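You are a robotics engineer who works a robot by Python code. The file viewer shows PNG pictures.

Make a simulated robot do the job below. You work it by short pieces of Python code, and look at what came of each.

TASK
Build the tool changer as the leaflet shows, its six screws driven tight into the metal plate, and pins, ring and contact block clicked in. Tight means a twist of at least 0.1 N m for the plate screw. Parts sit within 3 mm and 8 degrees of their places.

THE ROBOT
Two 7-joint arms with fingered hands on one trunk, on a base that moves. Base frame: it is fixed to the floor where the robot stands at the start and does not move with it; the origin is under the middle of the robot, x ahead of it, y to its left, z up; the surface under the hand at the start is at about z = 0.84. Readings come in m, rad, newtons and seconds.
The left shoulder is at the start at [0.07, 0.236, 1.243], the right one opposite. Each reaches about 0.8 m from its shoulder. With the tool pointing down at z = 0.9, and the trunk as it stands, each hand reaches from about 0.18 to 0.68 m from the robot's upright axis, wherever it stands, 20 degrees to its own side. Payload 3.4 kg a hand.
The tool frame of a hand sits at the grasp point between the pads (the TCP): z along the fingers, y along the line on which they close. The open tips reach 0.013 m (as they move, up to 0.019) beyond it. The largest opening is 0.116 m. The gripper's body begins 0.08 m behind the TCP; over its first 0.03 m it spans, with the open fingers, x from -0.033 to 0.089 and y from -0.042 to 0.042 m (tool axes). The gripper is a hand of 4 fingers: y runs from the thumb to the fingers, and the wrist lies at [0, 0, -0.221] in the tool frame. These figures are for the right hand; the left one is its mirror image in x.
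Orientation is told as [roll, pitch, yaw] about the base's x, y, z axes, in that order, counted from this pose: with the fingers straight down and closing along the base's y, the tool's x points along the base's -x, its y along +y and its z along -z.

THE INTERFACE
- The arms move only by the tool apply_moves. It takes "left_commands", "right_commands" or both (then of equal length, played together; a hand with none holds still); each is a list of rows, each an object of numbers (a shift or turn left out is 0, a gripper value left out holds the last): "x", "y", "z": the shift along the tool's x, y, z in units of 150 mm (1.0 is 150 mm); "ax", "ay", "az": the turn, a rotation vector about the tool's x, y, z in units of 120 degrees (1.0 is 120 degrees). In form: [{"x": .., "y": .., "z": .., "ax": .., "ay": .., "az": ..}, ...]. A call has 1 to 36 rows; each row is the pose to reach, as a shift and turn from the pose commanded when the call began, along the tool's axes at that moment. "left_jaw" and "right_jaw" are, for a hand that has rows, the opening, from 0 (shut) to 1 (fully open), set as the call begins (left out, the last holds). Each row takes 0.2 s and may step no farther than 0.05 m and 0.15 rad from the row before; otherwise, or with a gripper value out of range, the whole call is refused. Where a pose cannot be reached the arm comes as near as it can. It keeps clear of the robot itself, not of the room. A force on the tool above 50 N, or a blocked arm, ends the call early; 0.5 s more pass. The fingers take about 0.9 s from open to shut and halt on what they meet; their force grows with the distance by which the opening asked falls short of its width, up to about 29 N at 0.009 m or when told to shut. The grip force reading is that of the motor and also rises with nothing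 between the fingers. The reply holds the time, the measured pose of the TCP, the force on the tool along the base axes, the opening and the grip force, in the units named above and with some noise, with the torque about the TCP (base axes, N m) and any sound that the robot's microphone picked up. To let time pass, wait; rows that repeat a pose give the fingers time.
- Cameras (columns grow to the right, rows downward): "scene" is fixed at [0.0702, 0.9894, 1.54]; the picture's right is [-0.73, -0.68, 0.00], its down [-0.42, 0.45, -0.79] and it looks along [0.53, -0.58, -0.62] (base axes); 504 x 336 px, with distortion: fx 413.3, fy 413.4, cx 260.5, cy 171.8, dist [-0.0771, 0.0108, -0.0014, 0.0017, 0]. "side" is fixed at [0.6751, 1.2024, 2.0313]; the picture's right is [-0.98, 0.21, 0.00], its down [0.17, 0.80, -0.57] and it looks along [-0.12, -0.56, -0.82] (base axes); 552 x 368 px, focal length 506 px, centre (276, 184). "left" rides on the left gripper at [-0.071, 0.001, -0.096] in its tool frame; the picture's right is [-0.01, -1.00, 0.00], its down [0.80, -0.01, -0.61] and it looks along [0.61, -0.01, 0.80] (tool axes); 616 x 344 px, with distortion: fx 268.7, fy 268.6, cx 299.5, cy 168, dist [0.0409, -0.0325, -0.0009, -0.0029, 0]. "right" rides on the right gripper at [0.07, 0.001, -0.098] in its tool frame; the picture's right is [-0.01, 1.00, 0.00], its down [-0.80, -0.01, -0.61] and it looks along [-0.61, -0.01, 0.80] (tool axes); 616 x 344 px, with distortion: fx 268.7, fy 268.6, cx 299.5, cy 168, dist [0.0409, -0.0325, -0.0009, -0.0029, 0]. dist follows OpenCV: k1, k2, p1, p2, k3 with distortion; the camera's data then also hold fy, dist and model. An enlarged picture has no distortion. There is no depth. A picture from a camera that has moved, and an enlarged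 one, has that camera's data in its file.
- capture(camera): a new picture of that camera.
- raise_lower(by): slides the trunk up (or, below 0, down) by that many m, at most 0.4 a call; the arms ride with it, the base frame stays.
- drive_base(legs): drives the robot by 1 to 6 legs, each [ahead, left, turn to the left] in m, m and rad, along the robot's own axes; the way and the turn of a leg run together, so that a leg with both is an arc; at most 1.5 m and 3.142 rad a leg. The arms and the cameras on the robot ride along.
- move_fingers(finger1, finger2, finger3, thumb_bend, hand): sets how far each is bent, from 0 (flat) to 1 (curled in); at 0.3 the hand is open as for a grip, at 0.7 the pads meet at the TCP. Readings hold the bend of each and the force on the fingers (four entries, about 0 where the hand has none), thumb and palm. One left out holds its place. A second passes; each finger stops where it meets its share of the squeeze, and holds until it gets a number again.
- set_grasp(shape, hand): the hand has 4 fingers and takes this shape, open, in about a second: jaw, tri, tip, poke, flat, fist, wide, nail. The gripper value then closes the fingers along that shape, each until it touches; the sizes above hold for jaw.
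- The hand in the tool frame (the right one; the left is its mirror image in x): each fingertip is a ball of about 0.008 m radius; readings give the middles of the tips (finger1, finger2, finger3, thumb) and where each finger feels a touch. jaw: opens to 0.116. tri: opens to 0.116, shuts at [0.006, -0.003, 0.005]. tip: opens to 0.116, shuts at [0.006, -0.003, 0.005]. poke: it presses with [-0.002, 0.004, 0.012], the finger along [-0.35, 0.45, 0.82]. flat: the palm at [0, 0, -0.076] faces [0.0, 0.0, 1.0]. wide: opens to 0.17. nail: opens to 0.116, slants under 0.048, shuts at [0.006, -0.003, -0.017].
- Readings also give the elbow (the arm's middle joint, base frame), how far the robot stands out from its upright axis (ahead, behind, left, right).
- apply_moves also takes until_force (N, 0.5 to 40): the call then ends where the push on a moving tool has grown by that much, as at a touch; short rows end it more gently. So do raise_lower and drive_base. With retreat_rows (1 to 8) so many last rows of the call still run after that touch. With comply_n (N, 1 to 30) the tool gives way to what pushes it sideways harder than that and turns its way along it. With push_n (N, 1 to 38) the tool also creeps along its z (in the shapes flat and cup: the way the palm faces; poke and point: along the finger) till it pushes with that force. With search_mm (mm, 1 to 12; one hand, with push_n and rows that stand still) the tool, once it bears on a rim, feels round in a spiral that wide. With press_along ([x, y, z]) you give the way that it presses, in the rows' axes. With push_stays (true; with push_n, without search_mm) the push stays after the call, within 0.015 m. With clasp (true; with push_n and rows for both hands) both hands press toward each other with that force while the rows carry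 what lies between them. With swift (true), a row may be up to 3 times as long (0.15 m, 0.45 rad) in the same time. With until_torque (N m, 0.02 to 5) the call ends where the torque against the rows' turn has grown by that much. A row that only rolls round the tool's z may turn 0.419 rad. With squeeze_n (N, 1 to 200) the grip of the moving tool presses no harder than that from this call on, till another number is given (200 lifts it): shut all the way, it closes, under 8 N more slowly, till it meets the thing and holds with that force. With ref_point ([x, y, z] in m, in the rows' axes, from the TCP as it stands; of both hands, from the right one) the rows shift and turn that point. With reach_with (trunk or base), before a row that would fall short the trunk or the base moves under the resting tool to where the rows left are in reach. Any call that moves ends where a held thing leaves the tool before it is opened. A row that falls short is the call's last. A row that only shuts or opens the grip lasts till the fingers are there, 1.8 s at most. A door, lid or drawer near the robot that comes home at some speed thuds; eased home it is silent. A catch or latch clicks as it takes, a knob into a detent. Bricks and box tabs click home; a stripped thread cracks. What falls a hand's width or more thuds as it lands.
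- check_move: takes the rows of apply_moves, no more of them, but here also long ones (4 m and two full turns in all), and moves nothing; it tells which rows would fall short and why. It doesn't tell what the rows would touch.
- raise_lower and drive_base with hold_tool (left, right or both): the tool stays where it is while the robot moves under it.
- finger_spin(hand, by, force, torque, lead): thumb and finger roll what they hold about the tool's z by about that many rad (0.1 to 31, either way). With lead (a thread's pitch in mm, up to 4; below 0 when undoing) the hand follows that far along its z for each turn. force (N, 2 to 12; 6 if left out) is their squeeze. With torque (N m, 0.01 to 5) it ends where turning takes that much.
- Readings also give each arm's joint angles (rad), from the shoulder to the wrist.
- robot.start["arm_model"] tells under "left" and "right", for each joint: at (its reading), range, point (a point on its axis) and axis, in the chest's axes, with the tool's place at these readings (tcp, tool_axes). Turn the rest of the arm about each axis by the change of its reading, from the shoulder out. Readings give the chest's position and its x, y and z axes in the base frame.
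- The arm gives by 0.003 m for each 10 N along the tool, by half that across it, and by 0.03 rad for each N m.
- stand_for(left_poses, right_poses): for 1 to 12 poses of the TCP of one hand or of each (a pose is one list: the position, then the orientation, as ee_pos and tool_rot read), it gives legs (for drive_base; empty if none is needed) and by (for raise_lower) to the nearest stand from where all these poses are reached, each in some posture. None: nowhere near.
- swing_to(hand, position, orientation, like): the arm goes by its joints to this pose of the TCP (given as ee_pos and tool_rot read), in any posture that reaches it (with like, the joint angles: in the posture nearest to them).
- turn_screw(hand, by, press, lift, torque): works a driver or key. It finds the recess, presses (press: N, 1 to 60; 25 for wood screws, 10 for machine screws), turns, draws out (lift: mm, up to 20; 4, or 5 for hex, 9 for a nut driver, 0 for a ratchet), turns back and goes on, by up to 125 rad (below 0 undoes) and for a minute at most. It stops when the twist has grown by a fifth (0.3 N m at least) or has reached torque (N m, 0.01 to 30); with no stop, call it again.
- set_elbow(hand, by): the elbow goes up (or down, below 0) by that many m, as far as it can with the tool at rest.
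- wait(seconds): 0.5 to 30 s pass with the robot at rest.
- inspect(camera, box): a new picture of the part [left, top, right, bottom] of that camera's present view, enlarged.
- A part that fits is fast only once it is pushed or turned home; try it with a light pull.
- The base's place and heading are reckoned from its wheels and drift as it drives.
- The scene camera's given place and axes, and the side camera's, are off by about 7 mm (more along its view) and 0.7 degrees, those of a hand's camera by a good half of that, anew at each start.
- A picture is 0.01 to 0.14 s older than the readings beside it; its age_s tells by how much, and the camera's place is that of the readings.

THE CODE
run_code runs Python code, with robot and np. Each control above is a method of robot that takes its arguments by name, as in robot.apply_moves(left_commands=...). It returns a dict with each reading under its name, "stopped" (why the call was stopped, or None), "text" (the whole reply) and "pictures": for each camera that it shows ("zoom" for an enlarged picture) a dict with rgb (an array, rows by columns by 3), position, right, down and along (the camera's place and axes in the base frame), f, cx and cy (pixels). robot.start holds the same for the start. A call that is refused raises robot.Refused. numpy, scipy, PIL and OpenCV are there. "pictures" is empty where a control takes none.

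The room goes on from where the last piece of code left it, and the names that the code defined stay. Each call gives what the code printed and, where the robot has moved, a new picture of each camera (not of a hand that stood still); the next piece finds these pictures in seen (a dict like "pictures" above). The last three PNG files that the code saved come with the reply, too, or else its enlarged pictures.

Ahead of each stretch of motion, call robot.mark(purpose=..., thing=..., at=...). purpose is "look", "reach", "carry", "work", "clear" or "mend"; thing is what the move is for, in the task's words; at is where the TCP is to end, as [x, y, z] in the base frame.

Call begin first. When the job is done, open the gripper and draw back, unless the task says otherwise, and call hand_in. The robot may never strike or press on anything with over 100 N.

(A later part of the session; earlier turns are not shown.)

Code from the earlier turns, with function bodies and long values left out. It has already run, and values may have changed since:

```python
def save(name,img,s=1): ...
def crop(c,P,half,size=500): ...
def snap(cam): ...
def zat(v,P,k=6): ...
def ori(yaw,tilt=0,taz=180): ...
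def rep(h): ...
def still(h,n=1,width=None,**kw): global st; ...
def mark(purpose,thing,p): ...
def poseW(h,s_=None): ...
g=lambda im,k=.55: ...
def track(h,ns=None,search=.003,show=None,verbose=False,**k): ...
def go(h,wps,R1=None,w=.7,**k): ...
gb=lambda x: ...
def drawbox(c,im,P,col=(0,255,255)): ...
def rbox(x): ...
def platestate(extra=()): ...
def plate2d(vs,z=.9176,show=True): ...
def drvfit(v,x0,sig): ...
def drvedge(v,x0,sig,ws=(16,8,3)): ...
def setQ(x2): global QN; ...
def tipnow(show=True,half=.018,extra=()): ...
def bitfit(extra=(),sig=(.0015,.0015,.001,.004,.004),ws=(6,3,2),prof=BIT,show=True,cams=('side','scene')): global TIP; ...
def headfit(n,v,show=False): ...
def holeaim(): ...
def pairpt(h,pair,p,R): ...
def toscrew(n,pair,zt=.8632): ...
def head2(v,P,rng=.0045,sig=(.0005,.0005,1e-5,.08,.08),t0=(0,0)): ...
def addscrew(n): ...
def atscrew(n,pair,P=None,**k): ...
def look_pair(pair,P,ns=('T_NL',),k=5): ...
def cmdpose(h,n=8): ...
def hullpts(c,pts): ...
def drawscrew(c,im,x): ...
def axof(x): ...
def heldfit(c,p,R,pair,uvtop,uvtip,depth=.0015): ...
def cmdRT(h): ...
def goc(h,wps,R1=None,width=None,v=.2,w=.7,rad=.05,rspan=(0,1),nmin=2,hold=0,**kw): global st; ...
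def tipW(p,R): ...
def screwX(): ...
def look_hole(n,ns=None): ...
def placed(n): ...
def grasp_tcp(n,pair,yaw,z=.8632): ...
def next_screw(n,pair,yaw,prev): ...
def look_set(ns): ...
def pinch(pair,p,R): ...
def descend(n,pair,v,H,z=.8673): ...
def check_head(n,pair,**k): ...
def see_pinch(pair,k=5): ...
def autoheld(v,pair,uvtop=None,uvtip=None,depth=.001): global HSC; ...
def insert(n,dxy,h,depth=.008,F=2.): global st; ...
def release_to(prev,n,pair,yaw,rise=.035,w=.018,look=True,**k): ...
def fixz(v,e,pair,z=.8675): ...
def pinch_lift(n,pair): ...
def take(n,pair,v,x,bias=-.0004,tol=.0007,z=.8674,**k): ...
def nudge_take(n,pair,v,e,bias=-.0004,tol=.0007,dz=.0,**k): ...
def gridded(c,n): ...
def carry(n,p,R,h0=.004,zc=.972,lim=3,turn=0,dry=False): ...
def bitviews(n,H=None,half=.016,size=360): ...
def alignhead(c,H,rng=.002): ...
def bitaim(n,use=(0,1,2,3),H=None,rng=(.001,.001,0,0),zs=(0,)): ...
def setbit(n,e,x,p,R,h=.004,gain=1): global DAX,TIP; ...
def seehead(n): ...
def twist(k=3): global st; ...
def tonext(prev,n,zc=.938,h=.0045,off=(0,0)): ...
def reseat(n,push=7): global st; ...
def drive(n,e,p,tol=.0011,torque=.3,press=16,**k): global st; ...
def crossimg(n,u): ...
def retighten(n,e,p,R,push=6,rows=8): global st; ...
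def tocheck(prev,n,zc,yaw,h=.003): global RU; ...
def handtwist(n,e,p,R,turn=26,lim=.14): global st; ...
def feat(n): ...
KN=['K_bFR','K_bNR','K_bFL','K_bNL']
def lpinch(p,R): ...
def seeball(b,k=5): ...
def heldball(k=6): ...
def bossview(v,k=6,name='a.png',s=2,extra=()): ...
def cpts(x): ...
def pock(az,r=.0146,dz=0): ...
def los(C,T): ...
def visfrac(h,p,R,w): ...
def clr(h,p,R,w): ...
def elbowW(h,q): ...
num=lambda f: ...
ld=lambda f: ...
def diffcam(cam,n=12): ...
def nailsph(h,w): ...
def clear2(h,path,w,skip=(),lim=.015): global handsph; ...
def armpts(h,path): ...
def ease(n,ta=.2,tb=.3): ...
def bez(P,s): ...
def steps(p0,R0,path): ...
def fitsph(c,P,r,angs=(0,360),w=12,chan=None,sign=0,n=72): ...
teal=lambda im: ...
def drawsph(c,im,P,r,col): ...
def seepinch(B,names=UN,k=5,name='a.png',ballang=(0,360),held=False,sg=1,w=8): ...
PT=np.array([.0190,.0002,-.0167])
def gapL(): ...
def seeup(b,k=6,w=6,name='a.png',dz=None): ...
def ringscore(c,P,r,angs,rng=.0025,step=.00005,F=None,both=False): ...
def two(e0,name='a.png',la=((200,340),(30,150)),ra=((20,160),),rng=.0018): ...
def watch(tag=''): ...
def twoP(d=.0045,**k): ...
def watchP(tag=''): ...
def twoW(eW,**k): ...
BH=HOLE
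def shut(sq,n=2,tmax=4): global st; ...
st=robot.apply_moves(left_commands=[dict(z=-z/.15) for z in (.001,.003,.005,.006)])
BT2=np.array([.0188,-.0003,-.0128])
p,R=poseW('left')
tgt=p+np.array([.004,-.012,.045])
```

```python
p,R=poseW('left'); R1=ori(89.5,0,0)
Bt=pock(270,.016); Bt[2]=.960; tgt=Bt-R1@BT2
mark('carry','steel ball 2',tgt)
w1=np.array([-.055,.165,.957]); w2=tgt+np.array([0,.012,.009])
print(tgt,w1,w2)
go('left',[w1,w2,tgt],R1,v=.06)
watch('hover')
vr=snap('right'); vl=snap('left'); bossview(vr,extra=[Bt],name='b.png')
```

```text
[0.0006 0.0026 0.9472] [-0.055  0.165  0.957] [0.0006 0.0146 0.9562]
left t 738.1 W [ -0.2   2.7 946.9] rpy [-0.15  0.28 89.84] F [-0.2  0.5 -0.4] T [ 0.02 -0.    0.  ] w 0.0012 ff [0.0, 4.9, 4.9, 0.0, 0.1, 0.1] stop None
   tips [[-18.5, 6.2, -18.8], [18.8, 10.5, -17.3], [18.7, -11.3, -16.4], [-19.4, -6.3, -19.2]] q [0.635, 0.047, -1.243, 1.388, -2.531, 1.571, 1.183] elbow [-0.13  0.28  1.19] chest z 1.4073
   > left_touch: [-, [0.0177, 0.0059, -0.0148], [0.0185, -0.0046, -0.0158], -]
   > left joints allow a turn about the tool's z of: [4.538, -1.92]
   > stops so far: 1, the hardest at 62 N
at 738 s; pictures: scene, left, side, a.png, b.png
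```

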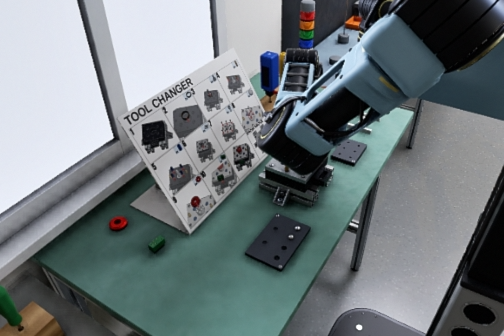

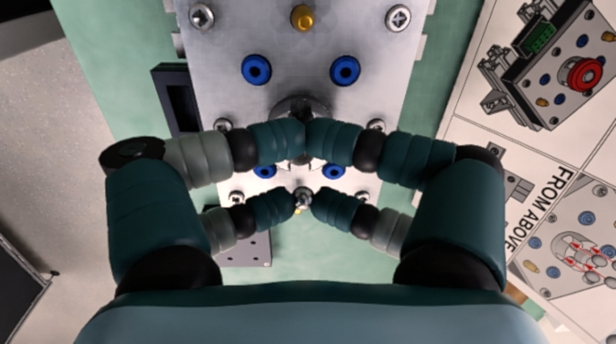

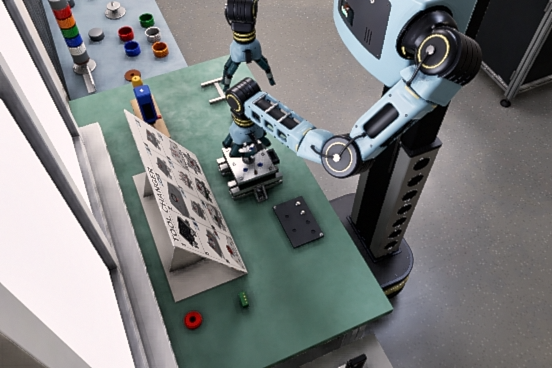

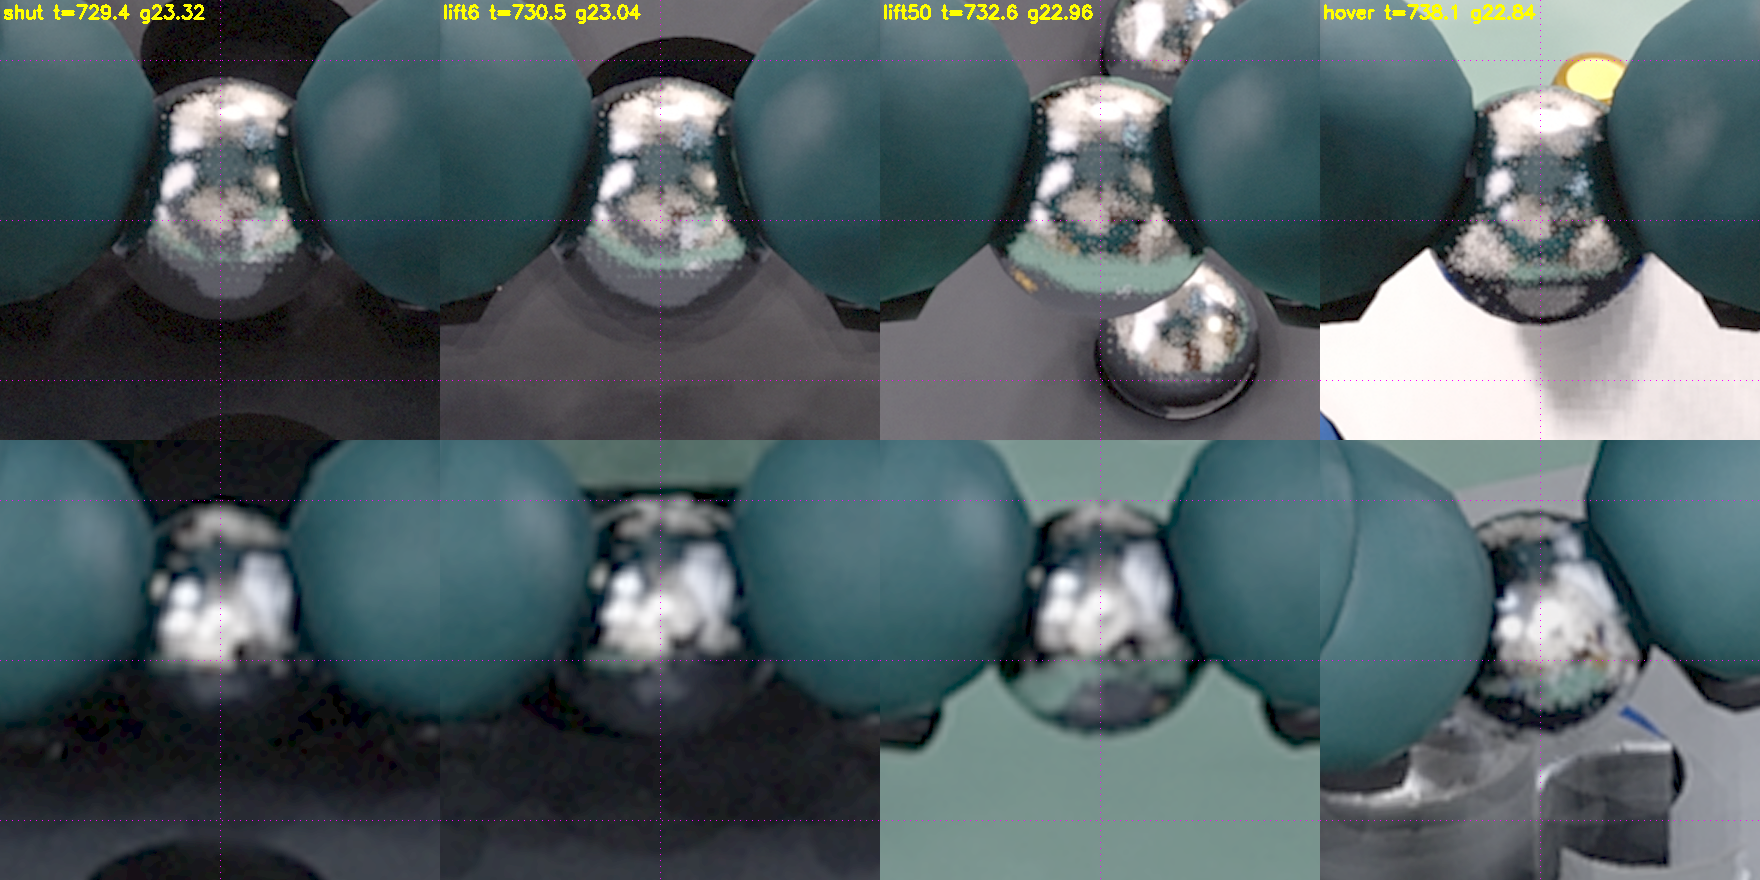

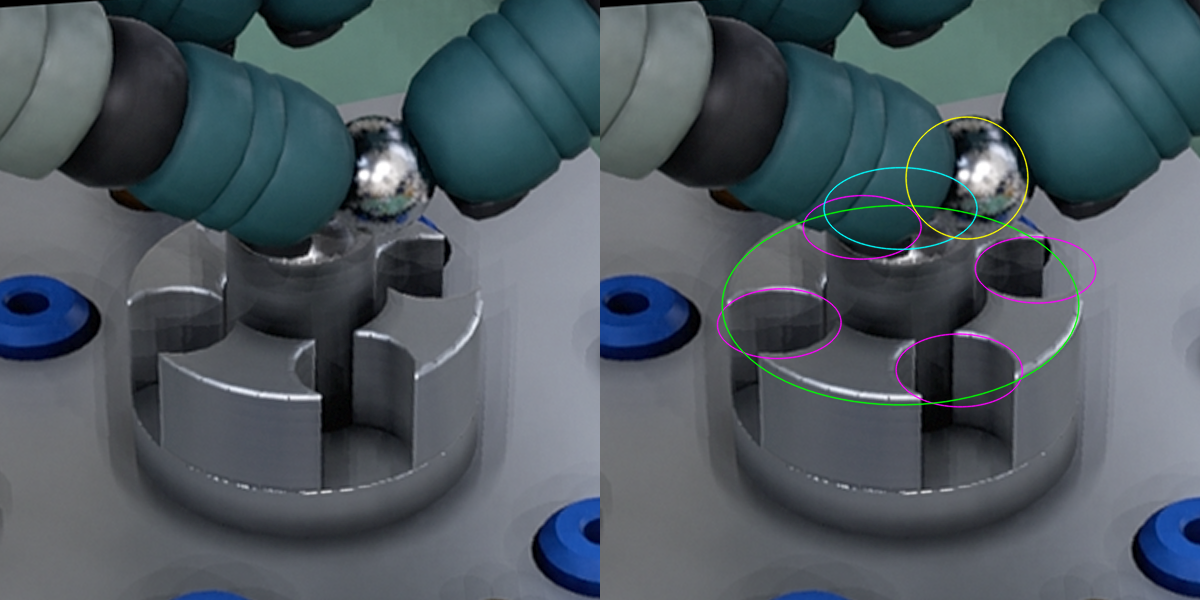

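```python
print(KN)
v=track('left',KN,show='b.png') if False else None
```

```text
['K_bFR', 'K_bNR', 'K_bFL', 'K_bNL']
at 738 s; pictures: none, as the robot has not moved
```

```python
vl,pl,Rl=track('left',KN,show='b.png')
vr,pr,Rr=track('right',KN,show='c.png')
def ballpos(vl,vr,B0,name='a.png',la=((50,130),(215,325)),ra=((50,130),(230,310))):
    A=np.zeros((3,3)); b=np.zeros(3); ims=[]; cs=[]
    for v,an in ((vl,la),(vr,ra)):
        c=zat(v,B0,6); Bf=ringscore(c,B0,.006,an,.0025,both=True); d=Bf-c['position']; d/=np.linalg.norm(d); M=np.eye(3)-np.outer(d,d); A+=M; b+=M@Bf; cs.append((c,Bf))
    B=np.linalg.solve(A,b)
    for c,Bf in cs:
        cc=crop(c,B0,.022,600); im=g(cc['rgb'],.7); drawsph(cc,im,Bf,.006,(255,255,0)); drawsph(cc,im,B,.006,(255,0,0)); ims.append(im)
    save(name,np.hstack(ims)); return B
B0=pl+Rl@BT2; B=ballpos(vl,vr,B0); print(np.round(B0*1000,2),np.round(B*1000,2),np.round(Rl.T@(B-pl)*1000,2),pock(270))
```

```text
seen left 4 [  1.54   2.21 947.19] [-0.15  0.3  89.88] d [ 1.8 -0.1  0.3 -0.2 -0.   0.7]
  seen right 3 [ -75.73 -176.19 1028.95] [-0.23 -7.79 77.67] d [-0.3 -0.  -0.1 -0.2  0.5  0.5]
[  1.77 -16.53 960.08] [  2.06 -17.28 959.22] [ 19.54  -0.59 -11.93] [ 0.0008 -0.0148  0.936 ]
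at 738 s; pictures: b.png, c.png, a.png
```

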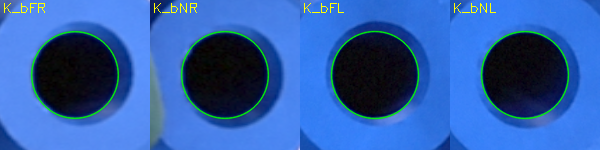

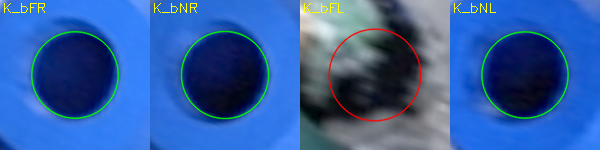

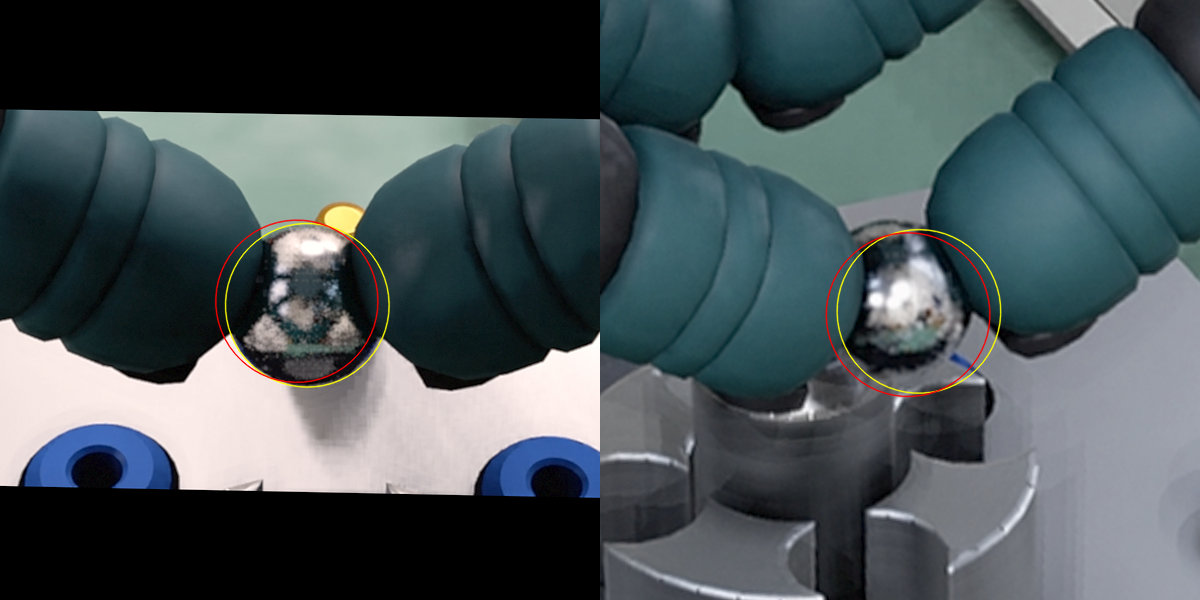

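```python
p,R=poseW('left'); d=np.array([-.0002,.0007,-.0168])
mark('carry','steel ball 2',p+d)
go('left',[p+d],None,v=.02,until_force=3)
vl,pl,Rl=track('left',KN); vr,pr,Rr=track('right',KN)
B0=pl+Rl@np.array([.0188,.0002,-.0125]); print(np.round(B0*1000,2))
B=ballpos(vl,vr,B0); bossview(vr,extra=[B0],name='b.png')
```

```text
left t 740.5 W [  1.7   4.5 932. ] rpy [-0.17  0.27 89.85] F [-0.6  0.3  0.3] T [ 0.01 -0.01  0.  ] w 0.0012 ff [0.0, 4.8, 4.8, 0.1, 0.0, 0.0] stop None
   tips [[-18.5, 6.2, -18.8], [18.8, 10.5, -17.3], [18.7, -11.3, -16.4], [-19.4, -6.3, -19.2]] q [0.625, 0.045, -1.255, 1.344, -2.539, 1.524, 1.171] elbow [-0.13  0.28  1.19] chest z 1.4073
   > left_touch: [-, [0.0173, 0.0061, -0.0149], [0.0178, -0.0055, -0.0144], -]
   > left joints allow a turn about the tool's z of: [4.538, -1.92]
   > stops so far: 1, the hardest at 62 N
  seen left 2 [  1.81   4.23 931.5 ] [-0.17  0.28 89.83] d [ 0.1 -0.2 -0.5 -0.1 -0.1 -0.2]
  seen right 2 [ -75.65 -176.33 1028.89] [-0.23 -7.8  77.65] d [-0.3  0.  -0.  -0.   0.4  0.3]
[  1.52 -14.5  944.09]
at 741 s; pictures: scene, left, side, a.png, b.png
```

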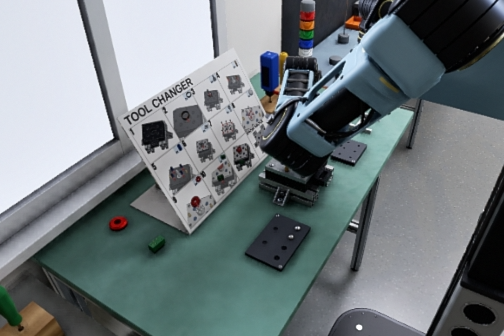

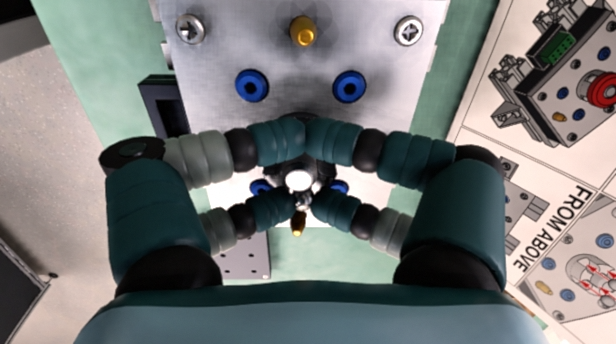

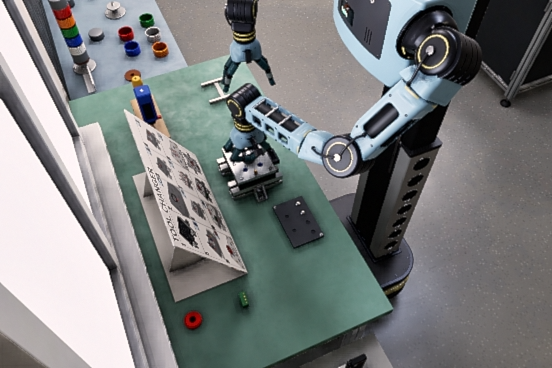

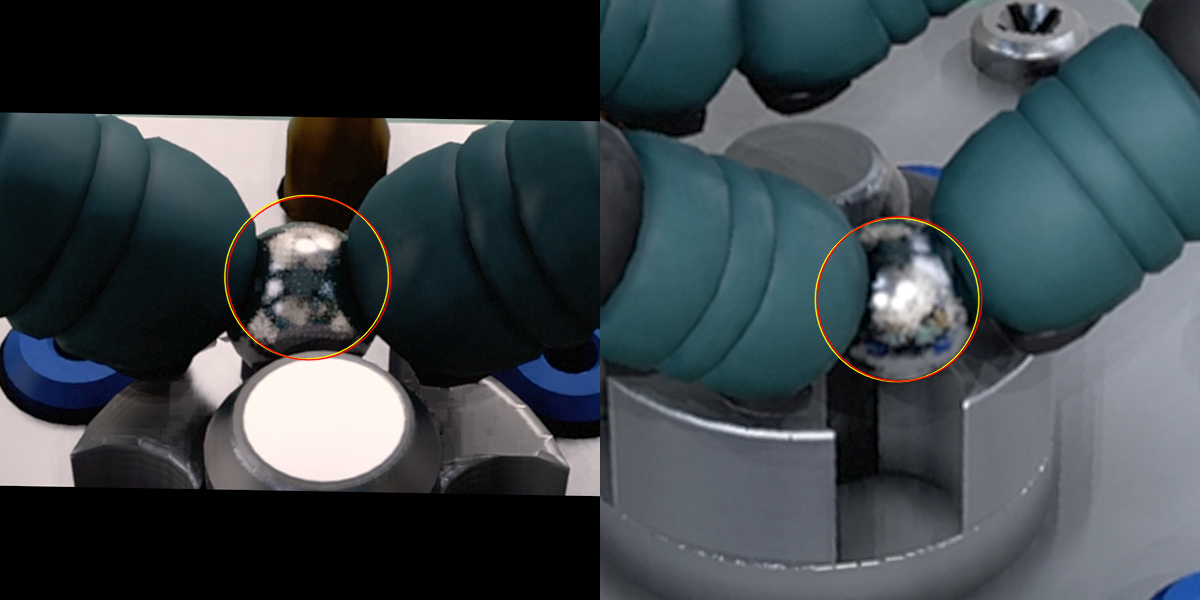

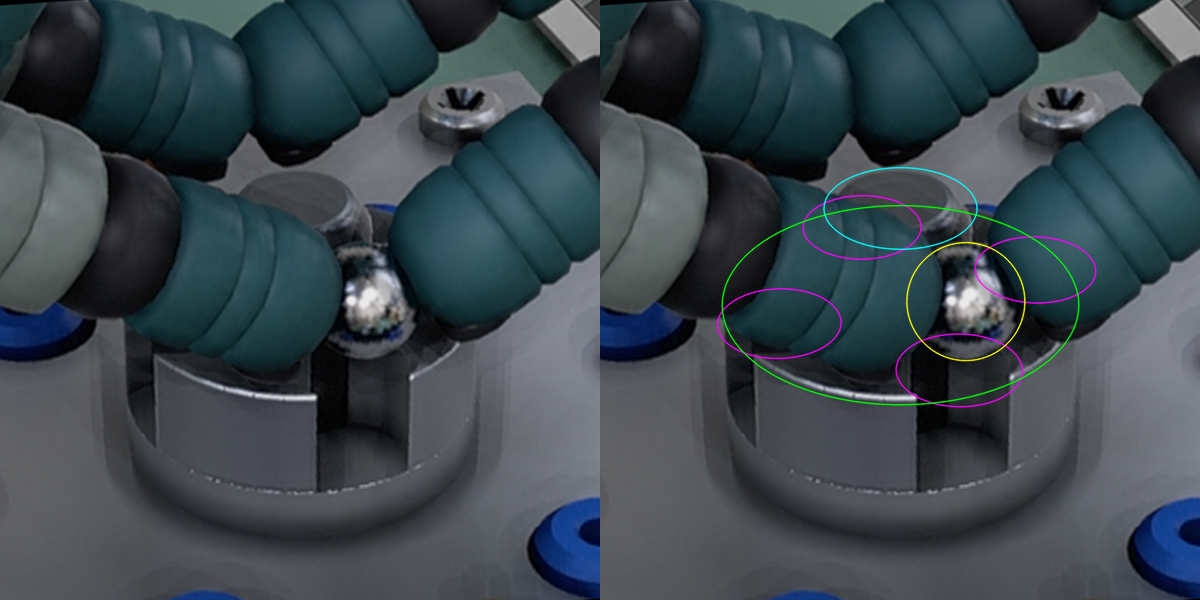

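```python
p,R=poseW('left'); mark('clear','steel ball 2',p)
still('left',2,.012)
vr,pr,Rr=track('right',KN); bossview(vr,name='b.png')
```

```text
left t 741.7 W [  1.7   4.7 932. ] rpy [-0.15  0.26 89.85] F [-0.2  0.4 -0. ] T [-0.03  0.02 -0.02] w 0.0111 ff [0.0, 0.1, 0.0, 0.0, 0.0, 0.0] stop None
   tips [[-18.9, 13.6, -16.9], [19.3, 14.1, -17.1], [19.4, -14.5, -16.4], [-19.2, -14.5, -17.2]] q [0.625, 0.045, -1.255, 1.346, -2.538, 1.524, 1.171] elbow [-0.13  0.28  1.19] chest z 1.4073
   > left_mean force: [-0.18, 0.18, -0.09]
   > right_mean force: [-0.15, 0.06, -0.19]
   > left joints allow a turn about the tool's z of: [4.538, -1.92]
   > stops so far: 1, the hardest at 62 N
  seen right 2 [ -75.62 -176.36 1028.9 ] [-0.23 -7.79 77.65] d [-0.2  0.  -0.  -0.   0.4  0.2]
at 742 s; pictures: scene, left, side, b.png
```

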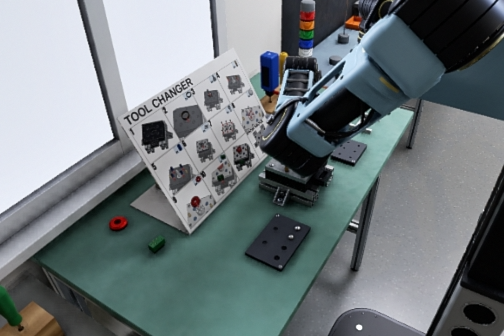

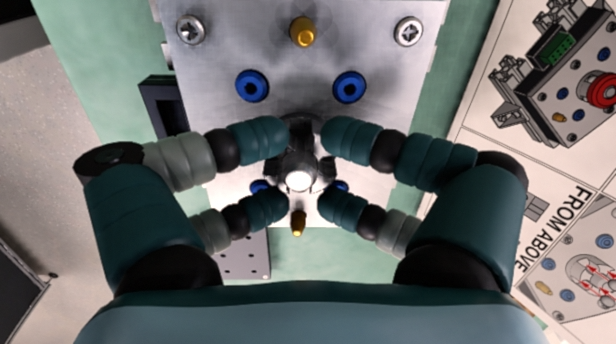

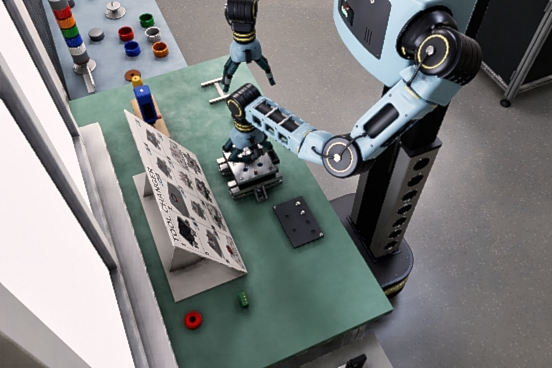

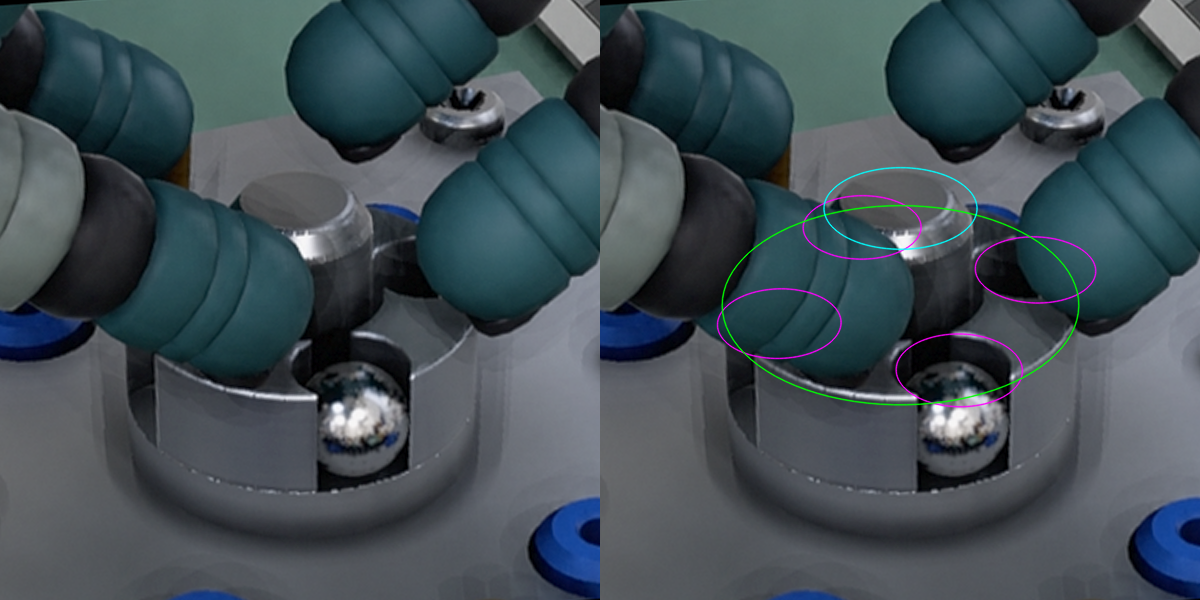

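```python
p,R=poseW('left'); R1=ori(89.5,0,0)
tgt=BH[2]-R1@PT+np.array([.0008,0,0]); tgt[2]=.8445
mark('reach','steel ball 3',tgt)
go('left',[p+np.array([0,0,.03]),np.array([-.06,.17,.96]),tgt+np.array([0,0,.035]),tgt],R1,width=.0135,v=.16,rad=.03)
e,R=two([0,0,.010])
```

```text
left t 745.0 W [-79.7 202.3 845. ] rpy [-0.01 -0.26 89.47] F [0.3 0.2 0.5] T [-0.01 -0.03  0.01] w 0.0129 ff [0.0, 0.0, 0.1, 0.0, 0.0, 0.0] stop None
   tips [[-19.5, 14.8, -16.7], [19.3, 14.1, -17.1], [18.8, -15.2, -16.7], [-19.5, -14.9, -16.5]] q [0.377, 0.688, -1.328, 1.744, -2.58, 1.211, 1.14] elbow [-0.21  0.45  1.2 ] chest z 1.4068
   > left joints allow a turn about the tool's z of: [4.887, -2.269]
   > stops so far: 1, the hardest at 62 N
  ball in pinch (tool) [1.7  1.26 9.42] gap 29.37 up l -3.81 r -7.79
at 745 s; pictures: scene, left, side, a.png
```

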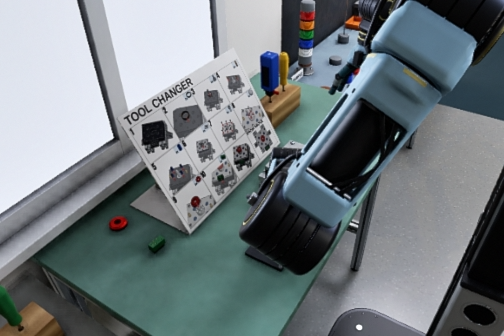

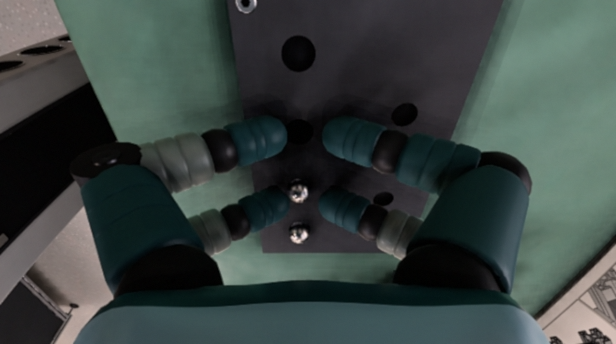

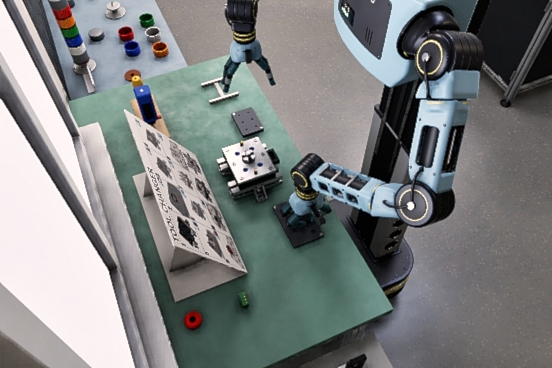

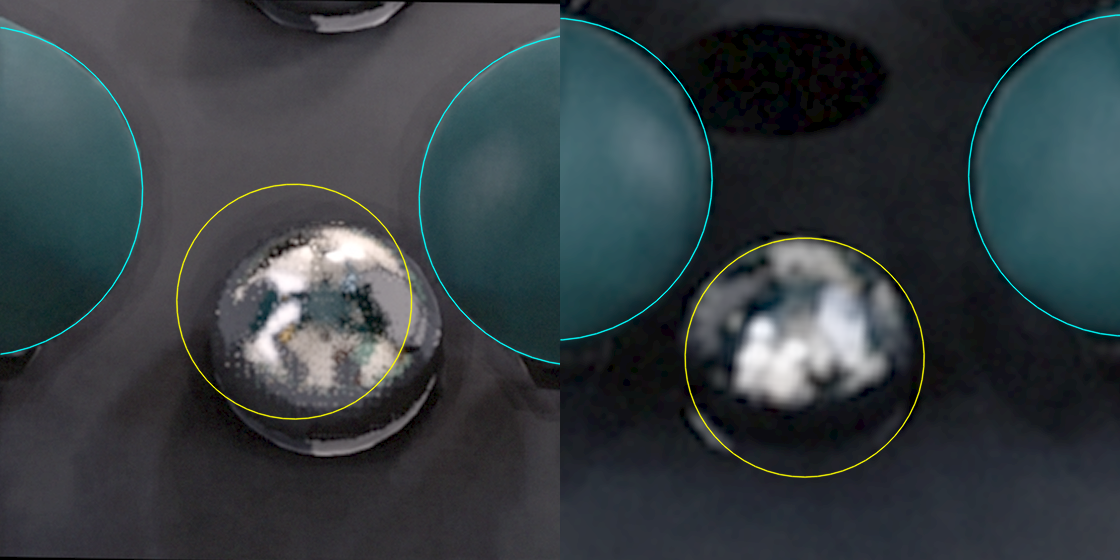

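```python
e,R=two([0,.0021,.0103])
```

```text
ball in pinch (tool) [ 0.09  2.3  10.48] gap 29.37 up l -5.19 r -7.83
at 745 s; pictures: a.png
```

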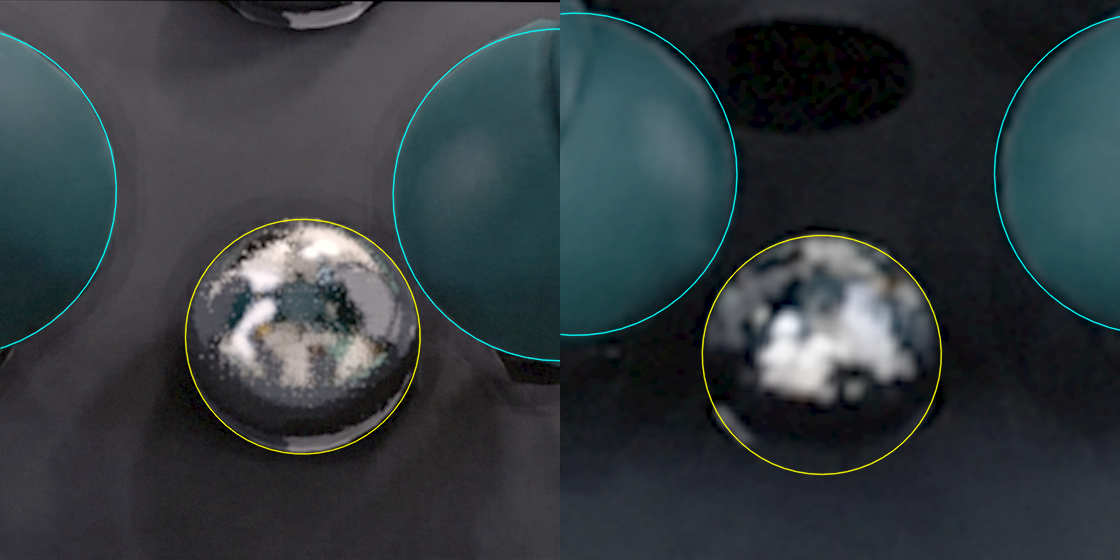

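```python
def tsh(d,n=3,h='left',width=None,**kw):
    global st
    d=np.array(d,float); s=np.linspace(0,1,n+1)[1:]; s=s*s*(3-2*s) if n>2 else s
    a={h+'_commands':[dict(x=d[0]*k/.15,y=d[1]*k/.15,z=d[2]*k/.15) for k in s]}
    if width is not None: a[h+'_jaw']=width/.116
    st=robot.apply_moves(**a,**kw); rep(h)
tsh([.0001,.0019,.0034],3)
e,R=two([0,.0004,.007])
```

```text
left t 745.9 W [-82.3 203.5 841. ] rpy [ 0.04 -0.2  89.44] F [ 0.2 -0.8  1.2] T [-0.04 -0.    0.01] w 0.013 ff [0.1, 0.1, 0.6, 0.0, 0.3, 0.0] stop None
   tips [[-19.5, 14.8, -16.7], [19.3, 14.1, -17.1], [18.8, -15.2, -16.7], [-19.5, -14.9, -16.5]] q [0.368, 0.689, -1.332, 1.738, -2.588, 1.201, 1.143] elbow [-0.21  0.45  1.2 ] chest z 1.4068
   > left_touch: [-, -, [0.0227, -0.0118, -0.0078], -]
   > left joints allow a turn about the tool's z of: [4.887, -2.269]
   > stops so far: 1, the hardest at 62 N
  ball in pinch (tool) [ 1.14 -0.8   7.37] gap 29.19 up l -3.06 r -5.93
at 746 s; pictures: scene, left, side, a.png
```

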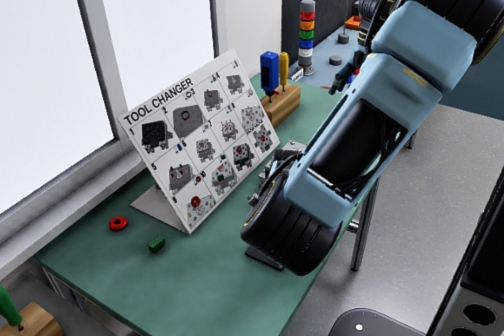

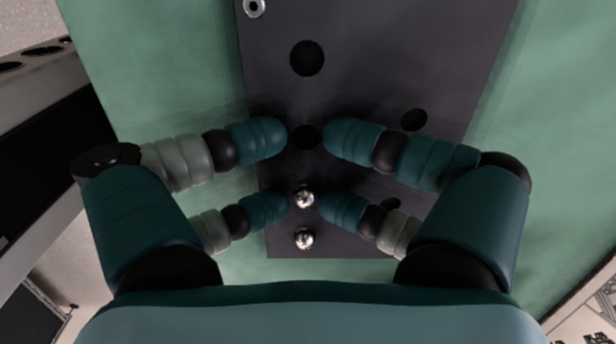

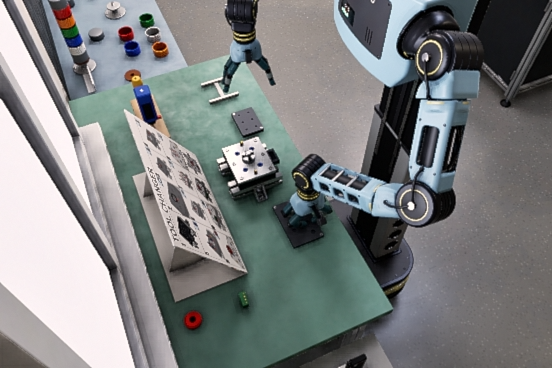

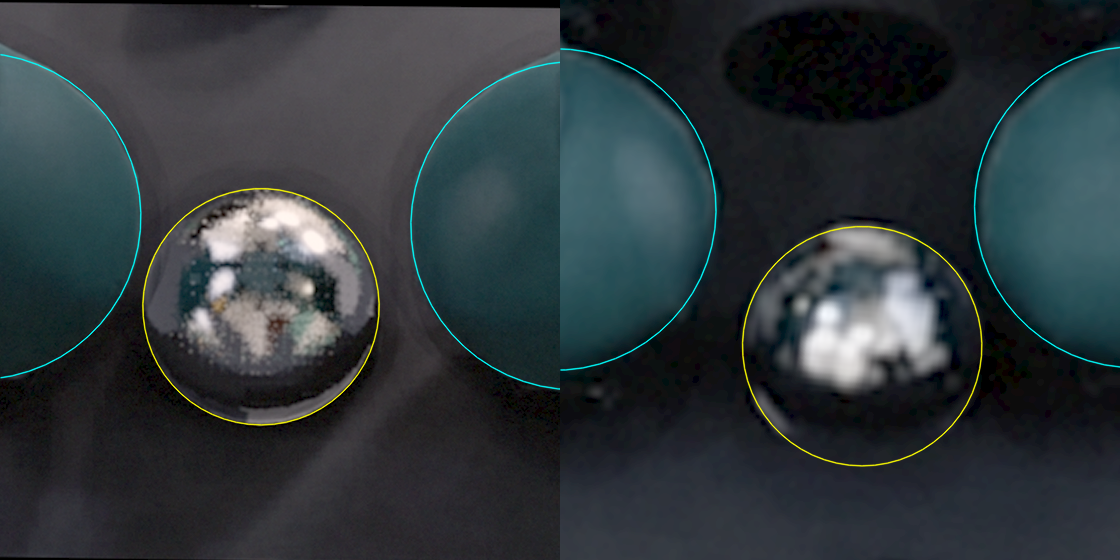

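```python
tsh([.0009,-.0003,-.0002],2)
e,R=two([0,-.0003,.0072])
```

```text
left t 746.6 W [-83.1 201.9 840.4] rpy [ 0.07 -0.17 89.48] F [0.3 1.1 0.9] T [-0.02 -0.03 -0.  ] w 0.013 ff [0.0, 0.2, 0.6, 0.0, 0.2, 0.0] stop None
   tips [[-19.5, 14.8, -16.7], [19.3, 14.1, -17.1], [18.8, -15.2, -16.7], [-19.5, -14.9, -16.5]] q [0.37, 0.686, -1.332, 1.738, -2.59, 1.203, 1.145] elbow [-0.21  0.45  1.19] chest z 1.4068
   > left_touch: [-, -, [0.0211, -0.0121, -0.0081], [-0.0151, -0.012, -0.0076]]
   > left joints allow a turn about the tool's z of: [4.887, -2.269]
   > stops so far: 1, the hardest at 62 N
  ball in pinch (tool) [ 0.34 -1.    7.36] gap 29.11 up l -3.47 r -5.54
at 747 s; pictures: scene, side, a.png
```

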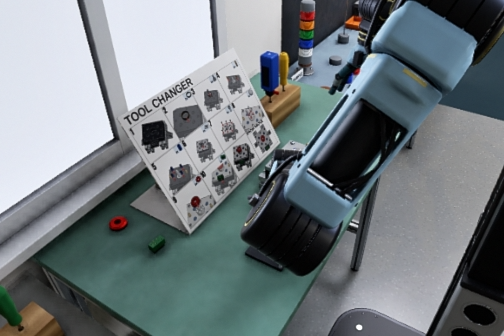

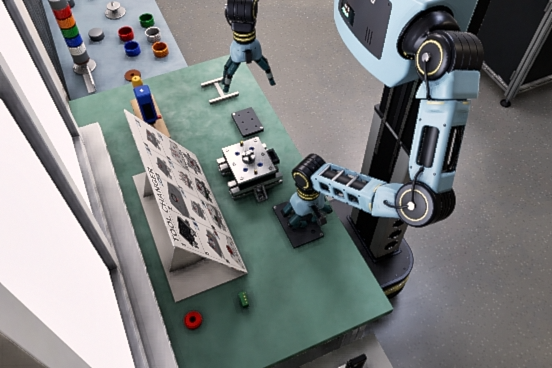

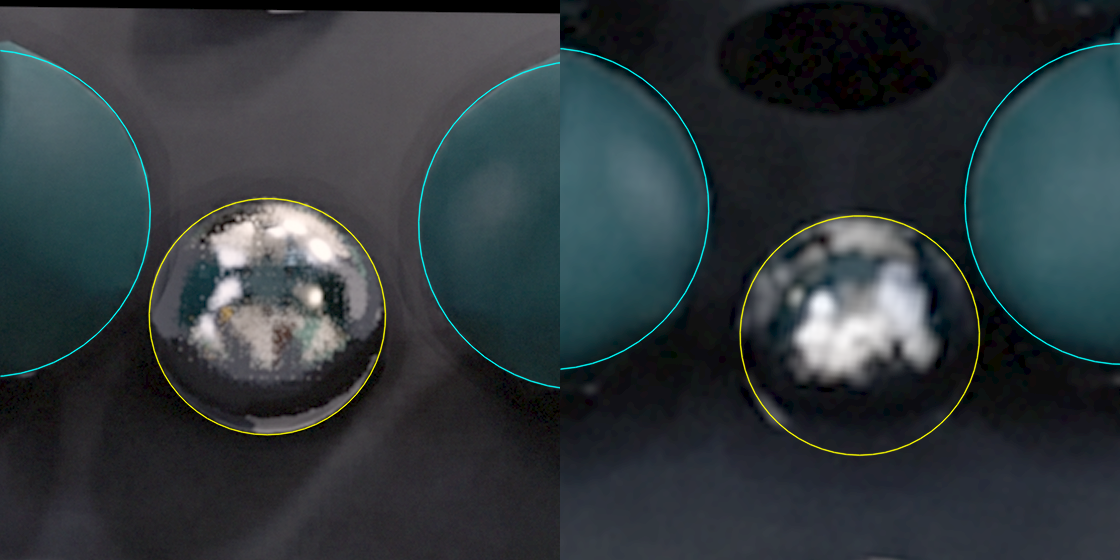

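```python
shut(15); print(gapL())
HP=[]; watch('shut')
e,R=two([0,0,.008],name='b.png')
```

```text
left t 747.6 W [-82.4 204.5 841.1] rpy [ 0.02 -0.13 89.37] F [0.4 0.4 2.4] T [-0.03 -0.    0.01] w 0.0 ff [0.1, 3.9, 3.8, 0.0, 0.0, 0.0] stop None
   tips [[-19.2, 6.9, -17.8], [18.4, 8.9, -17.7], [18.7, -9.4, -17.8], [-19.8, -6.5, -17.9]] q [0.37, 0.688, -1.332, 1.738, -2.588, 1.201, 1.141] elbow [-0.21  0.45  1.2 ] chest z 1.4068
   > left_mean force: [-0.17, 0.09, 1.34]
   > left_touch: [-, [0.0192, 0.0052, -0.0134], [0.0188, -0.0053, -0.0127], -]
   > right_mean force: [-0.11, -0.03, 0.13]
   > left joints allow a turn about the tool's z of: [4.887, -2.269]
   > stops so far: 1, the hardest at 62 N
left t 748.7 W [-82.5 204.4 841.7] rpy [ 0.   -0.07 89.37] F [0.2 1.1 2.3] T [-0.05 -0.01  0.01] w 0.0 ff [0.0, 11.0, 11.0, 0.0, 0.0, 0.0] stop None
   tips [[-18.8, 5.0, -18.9], [19.0, 8.4, -17.1], [18.4, -9.4, -16.9], [-18.7, -5.3, -18.1]] q [0.37, 0.689, -1.33, 1.74, -2.587, 1.201, 1.141] elbow [-0.21  0.45  1.2 ] chest z 1.4068
   > left_mean force: [-0.33, 0.05, 2.95]
   > left_touch: [-, [0.0189, 0.0045, -0.0104], [0.0193, -0.0064, -0.0109], -]
   > right_mean force: [-0.18, 0.24, -0.06]
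   > stops so far: 1, the hardest at 62 N
  motor 12.9
17.8
  ball in pinch (tool) [ 1.23 -0.87  8.12] gap 18.40 up l -3.42 r -6.51
at 749 s; pictures: scene, left, side, a.png, b.png
```

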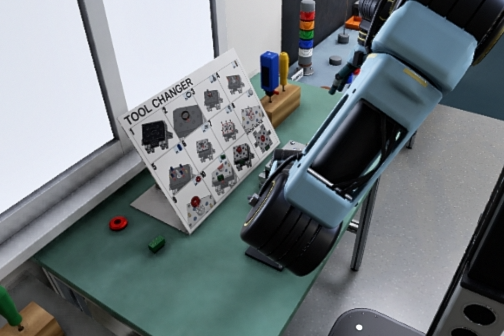

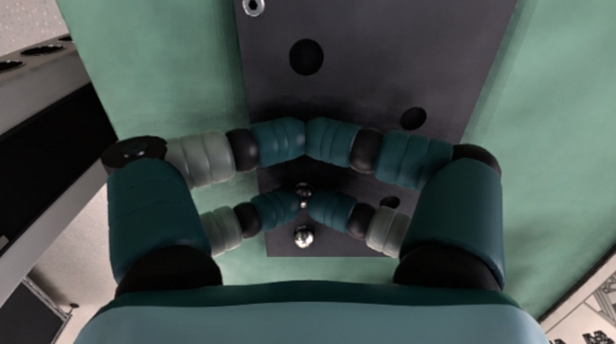

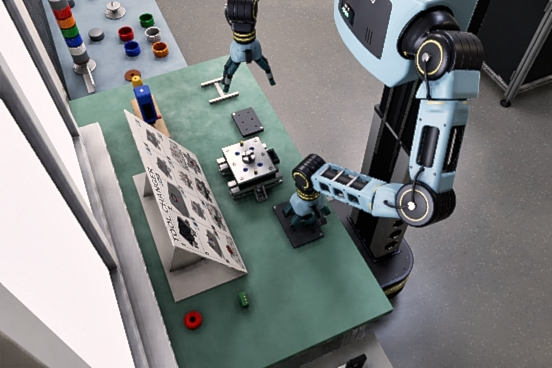

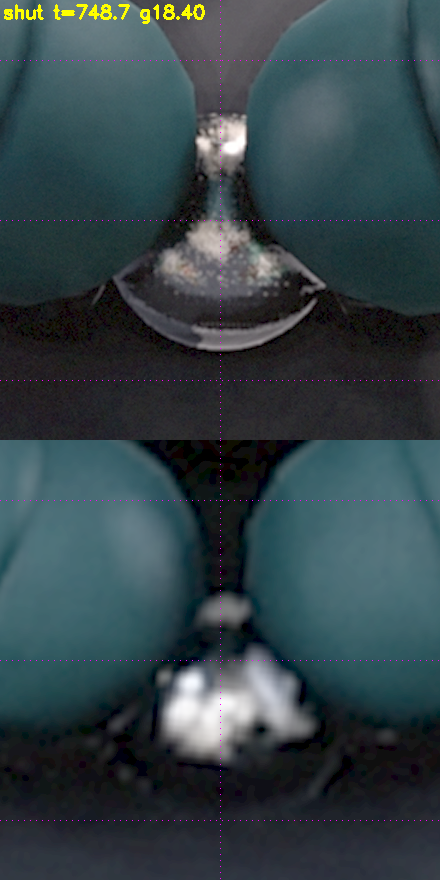

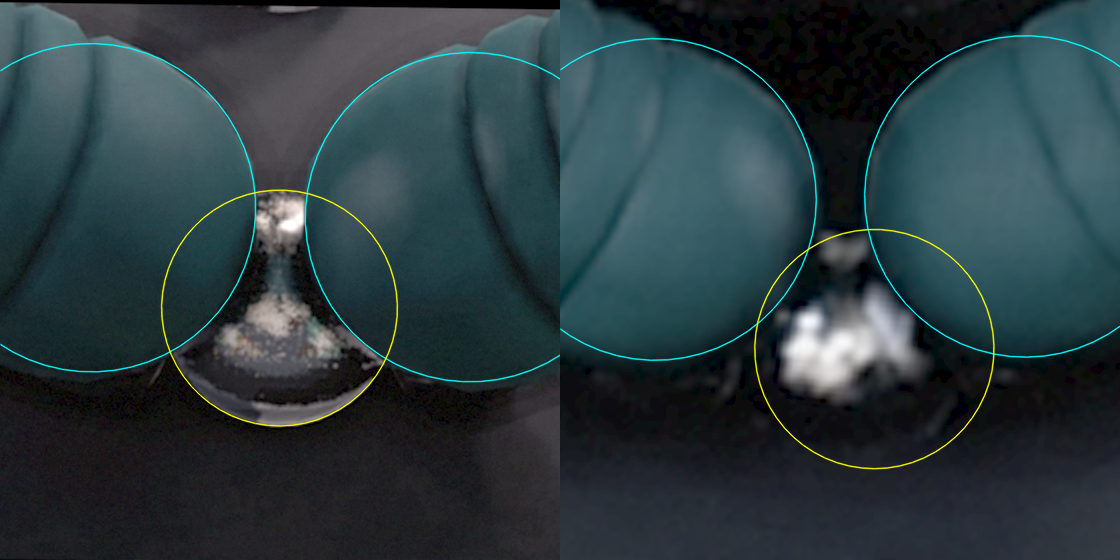

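```python
p,R=poseW('left'); mark('carry','steel ball 3',p+np.array([0,.016,.004]))
tsh([0,0,-.0062],5)
print(gapL()); watch('lift')
```

```text
left t 749.9 W [-83.1 204.4 845.2] rpy [ 0.01 -0.2  89.43] F [-0.6 -1.3 -0.5] T [ 0.   -0.   -0.02] w 0.0 ff [0.1, 13.7, 13.7, 0.1, 0.0, 0.0] stop None
   tips [[-17.9, 5.2, -18.6], [19.0, 8.4, -17.1], [18.4, -9.4, -16.9], [-18.4, -4.7, -19.5]] q [0.372, 0.698, -1.328, 1.759, -2.585, 1.215, 1.147] elbow [-0.21  0.45  1.19] chest z 1.4068
   > left_touch: [-, [0.0188, 0.0045, -0.01], [0.0186, -0.0058, -0.0097], -]
   > left joints allow a turn about the tool's z of: [4.887, -2.269]
   > stops so far: 1, the hardest at 62 N
17.8
at 750 s; pictures: scene, left, side, a.png
```

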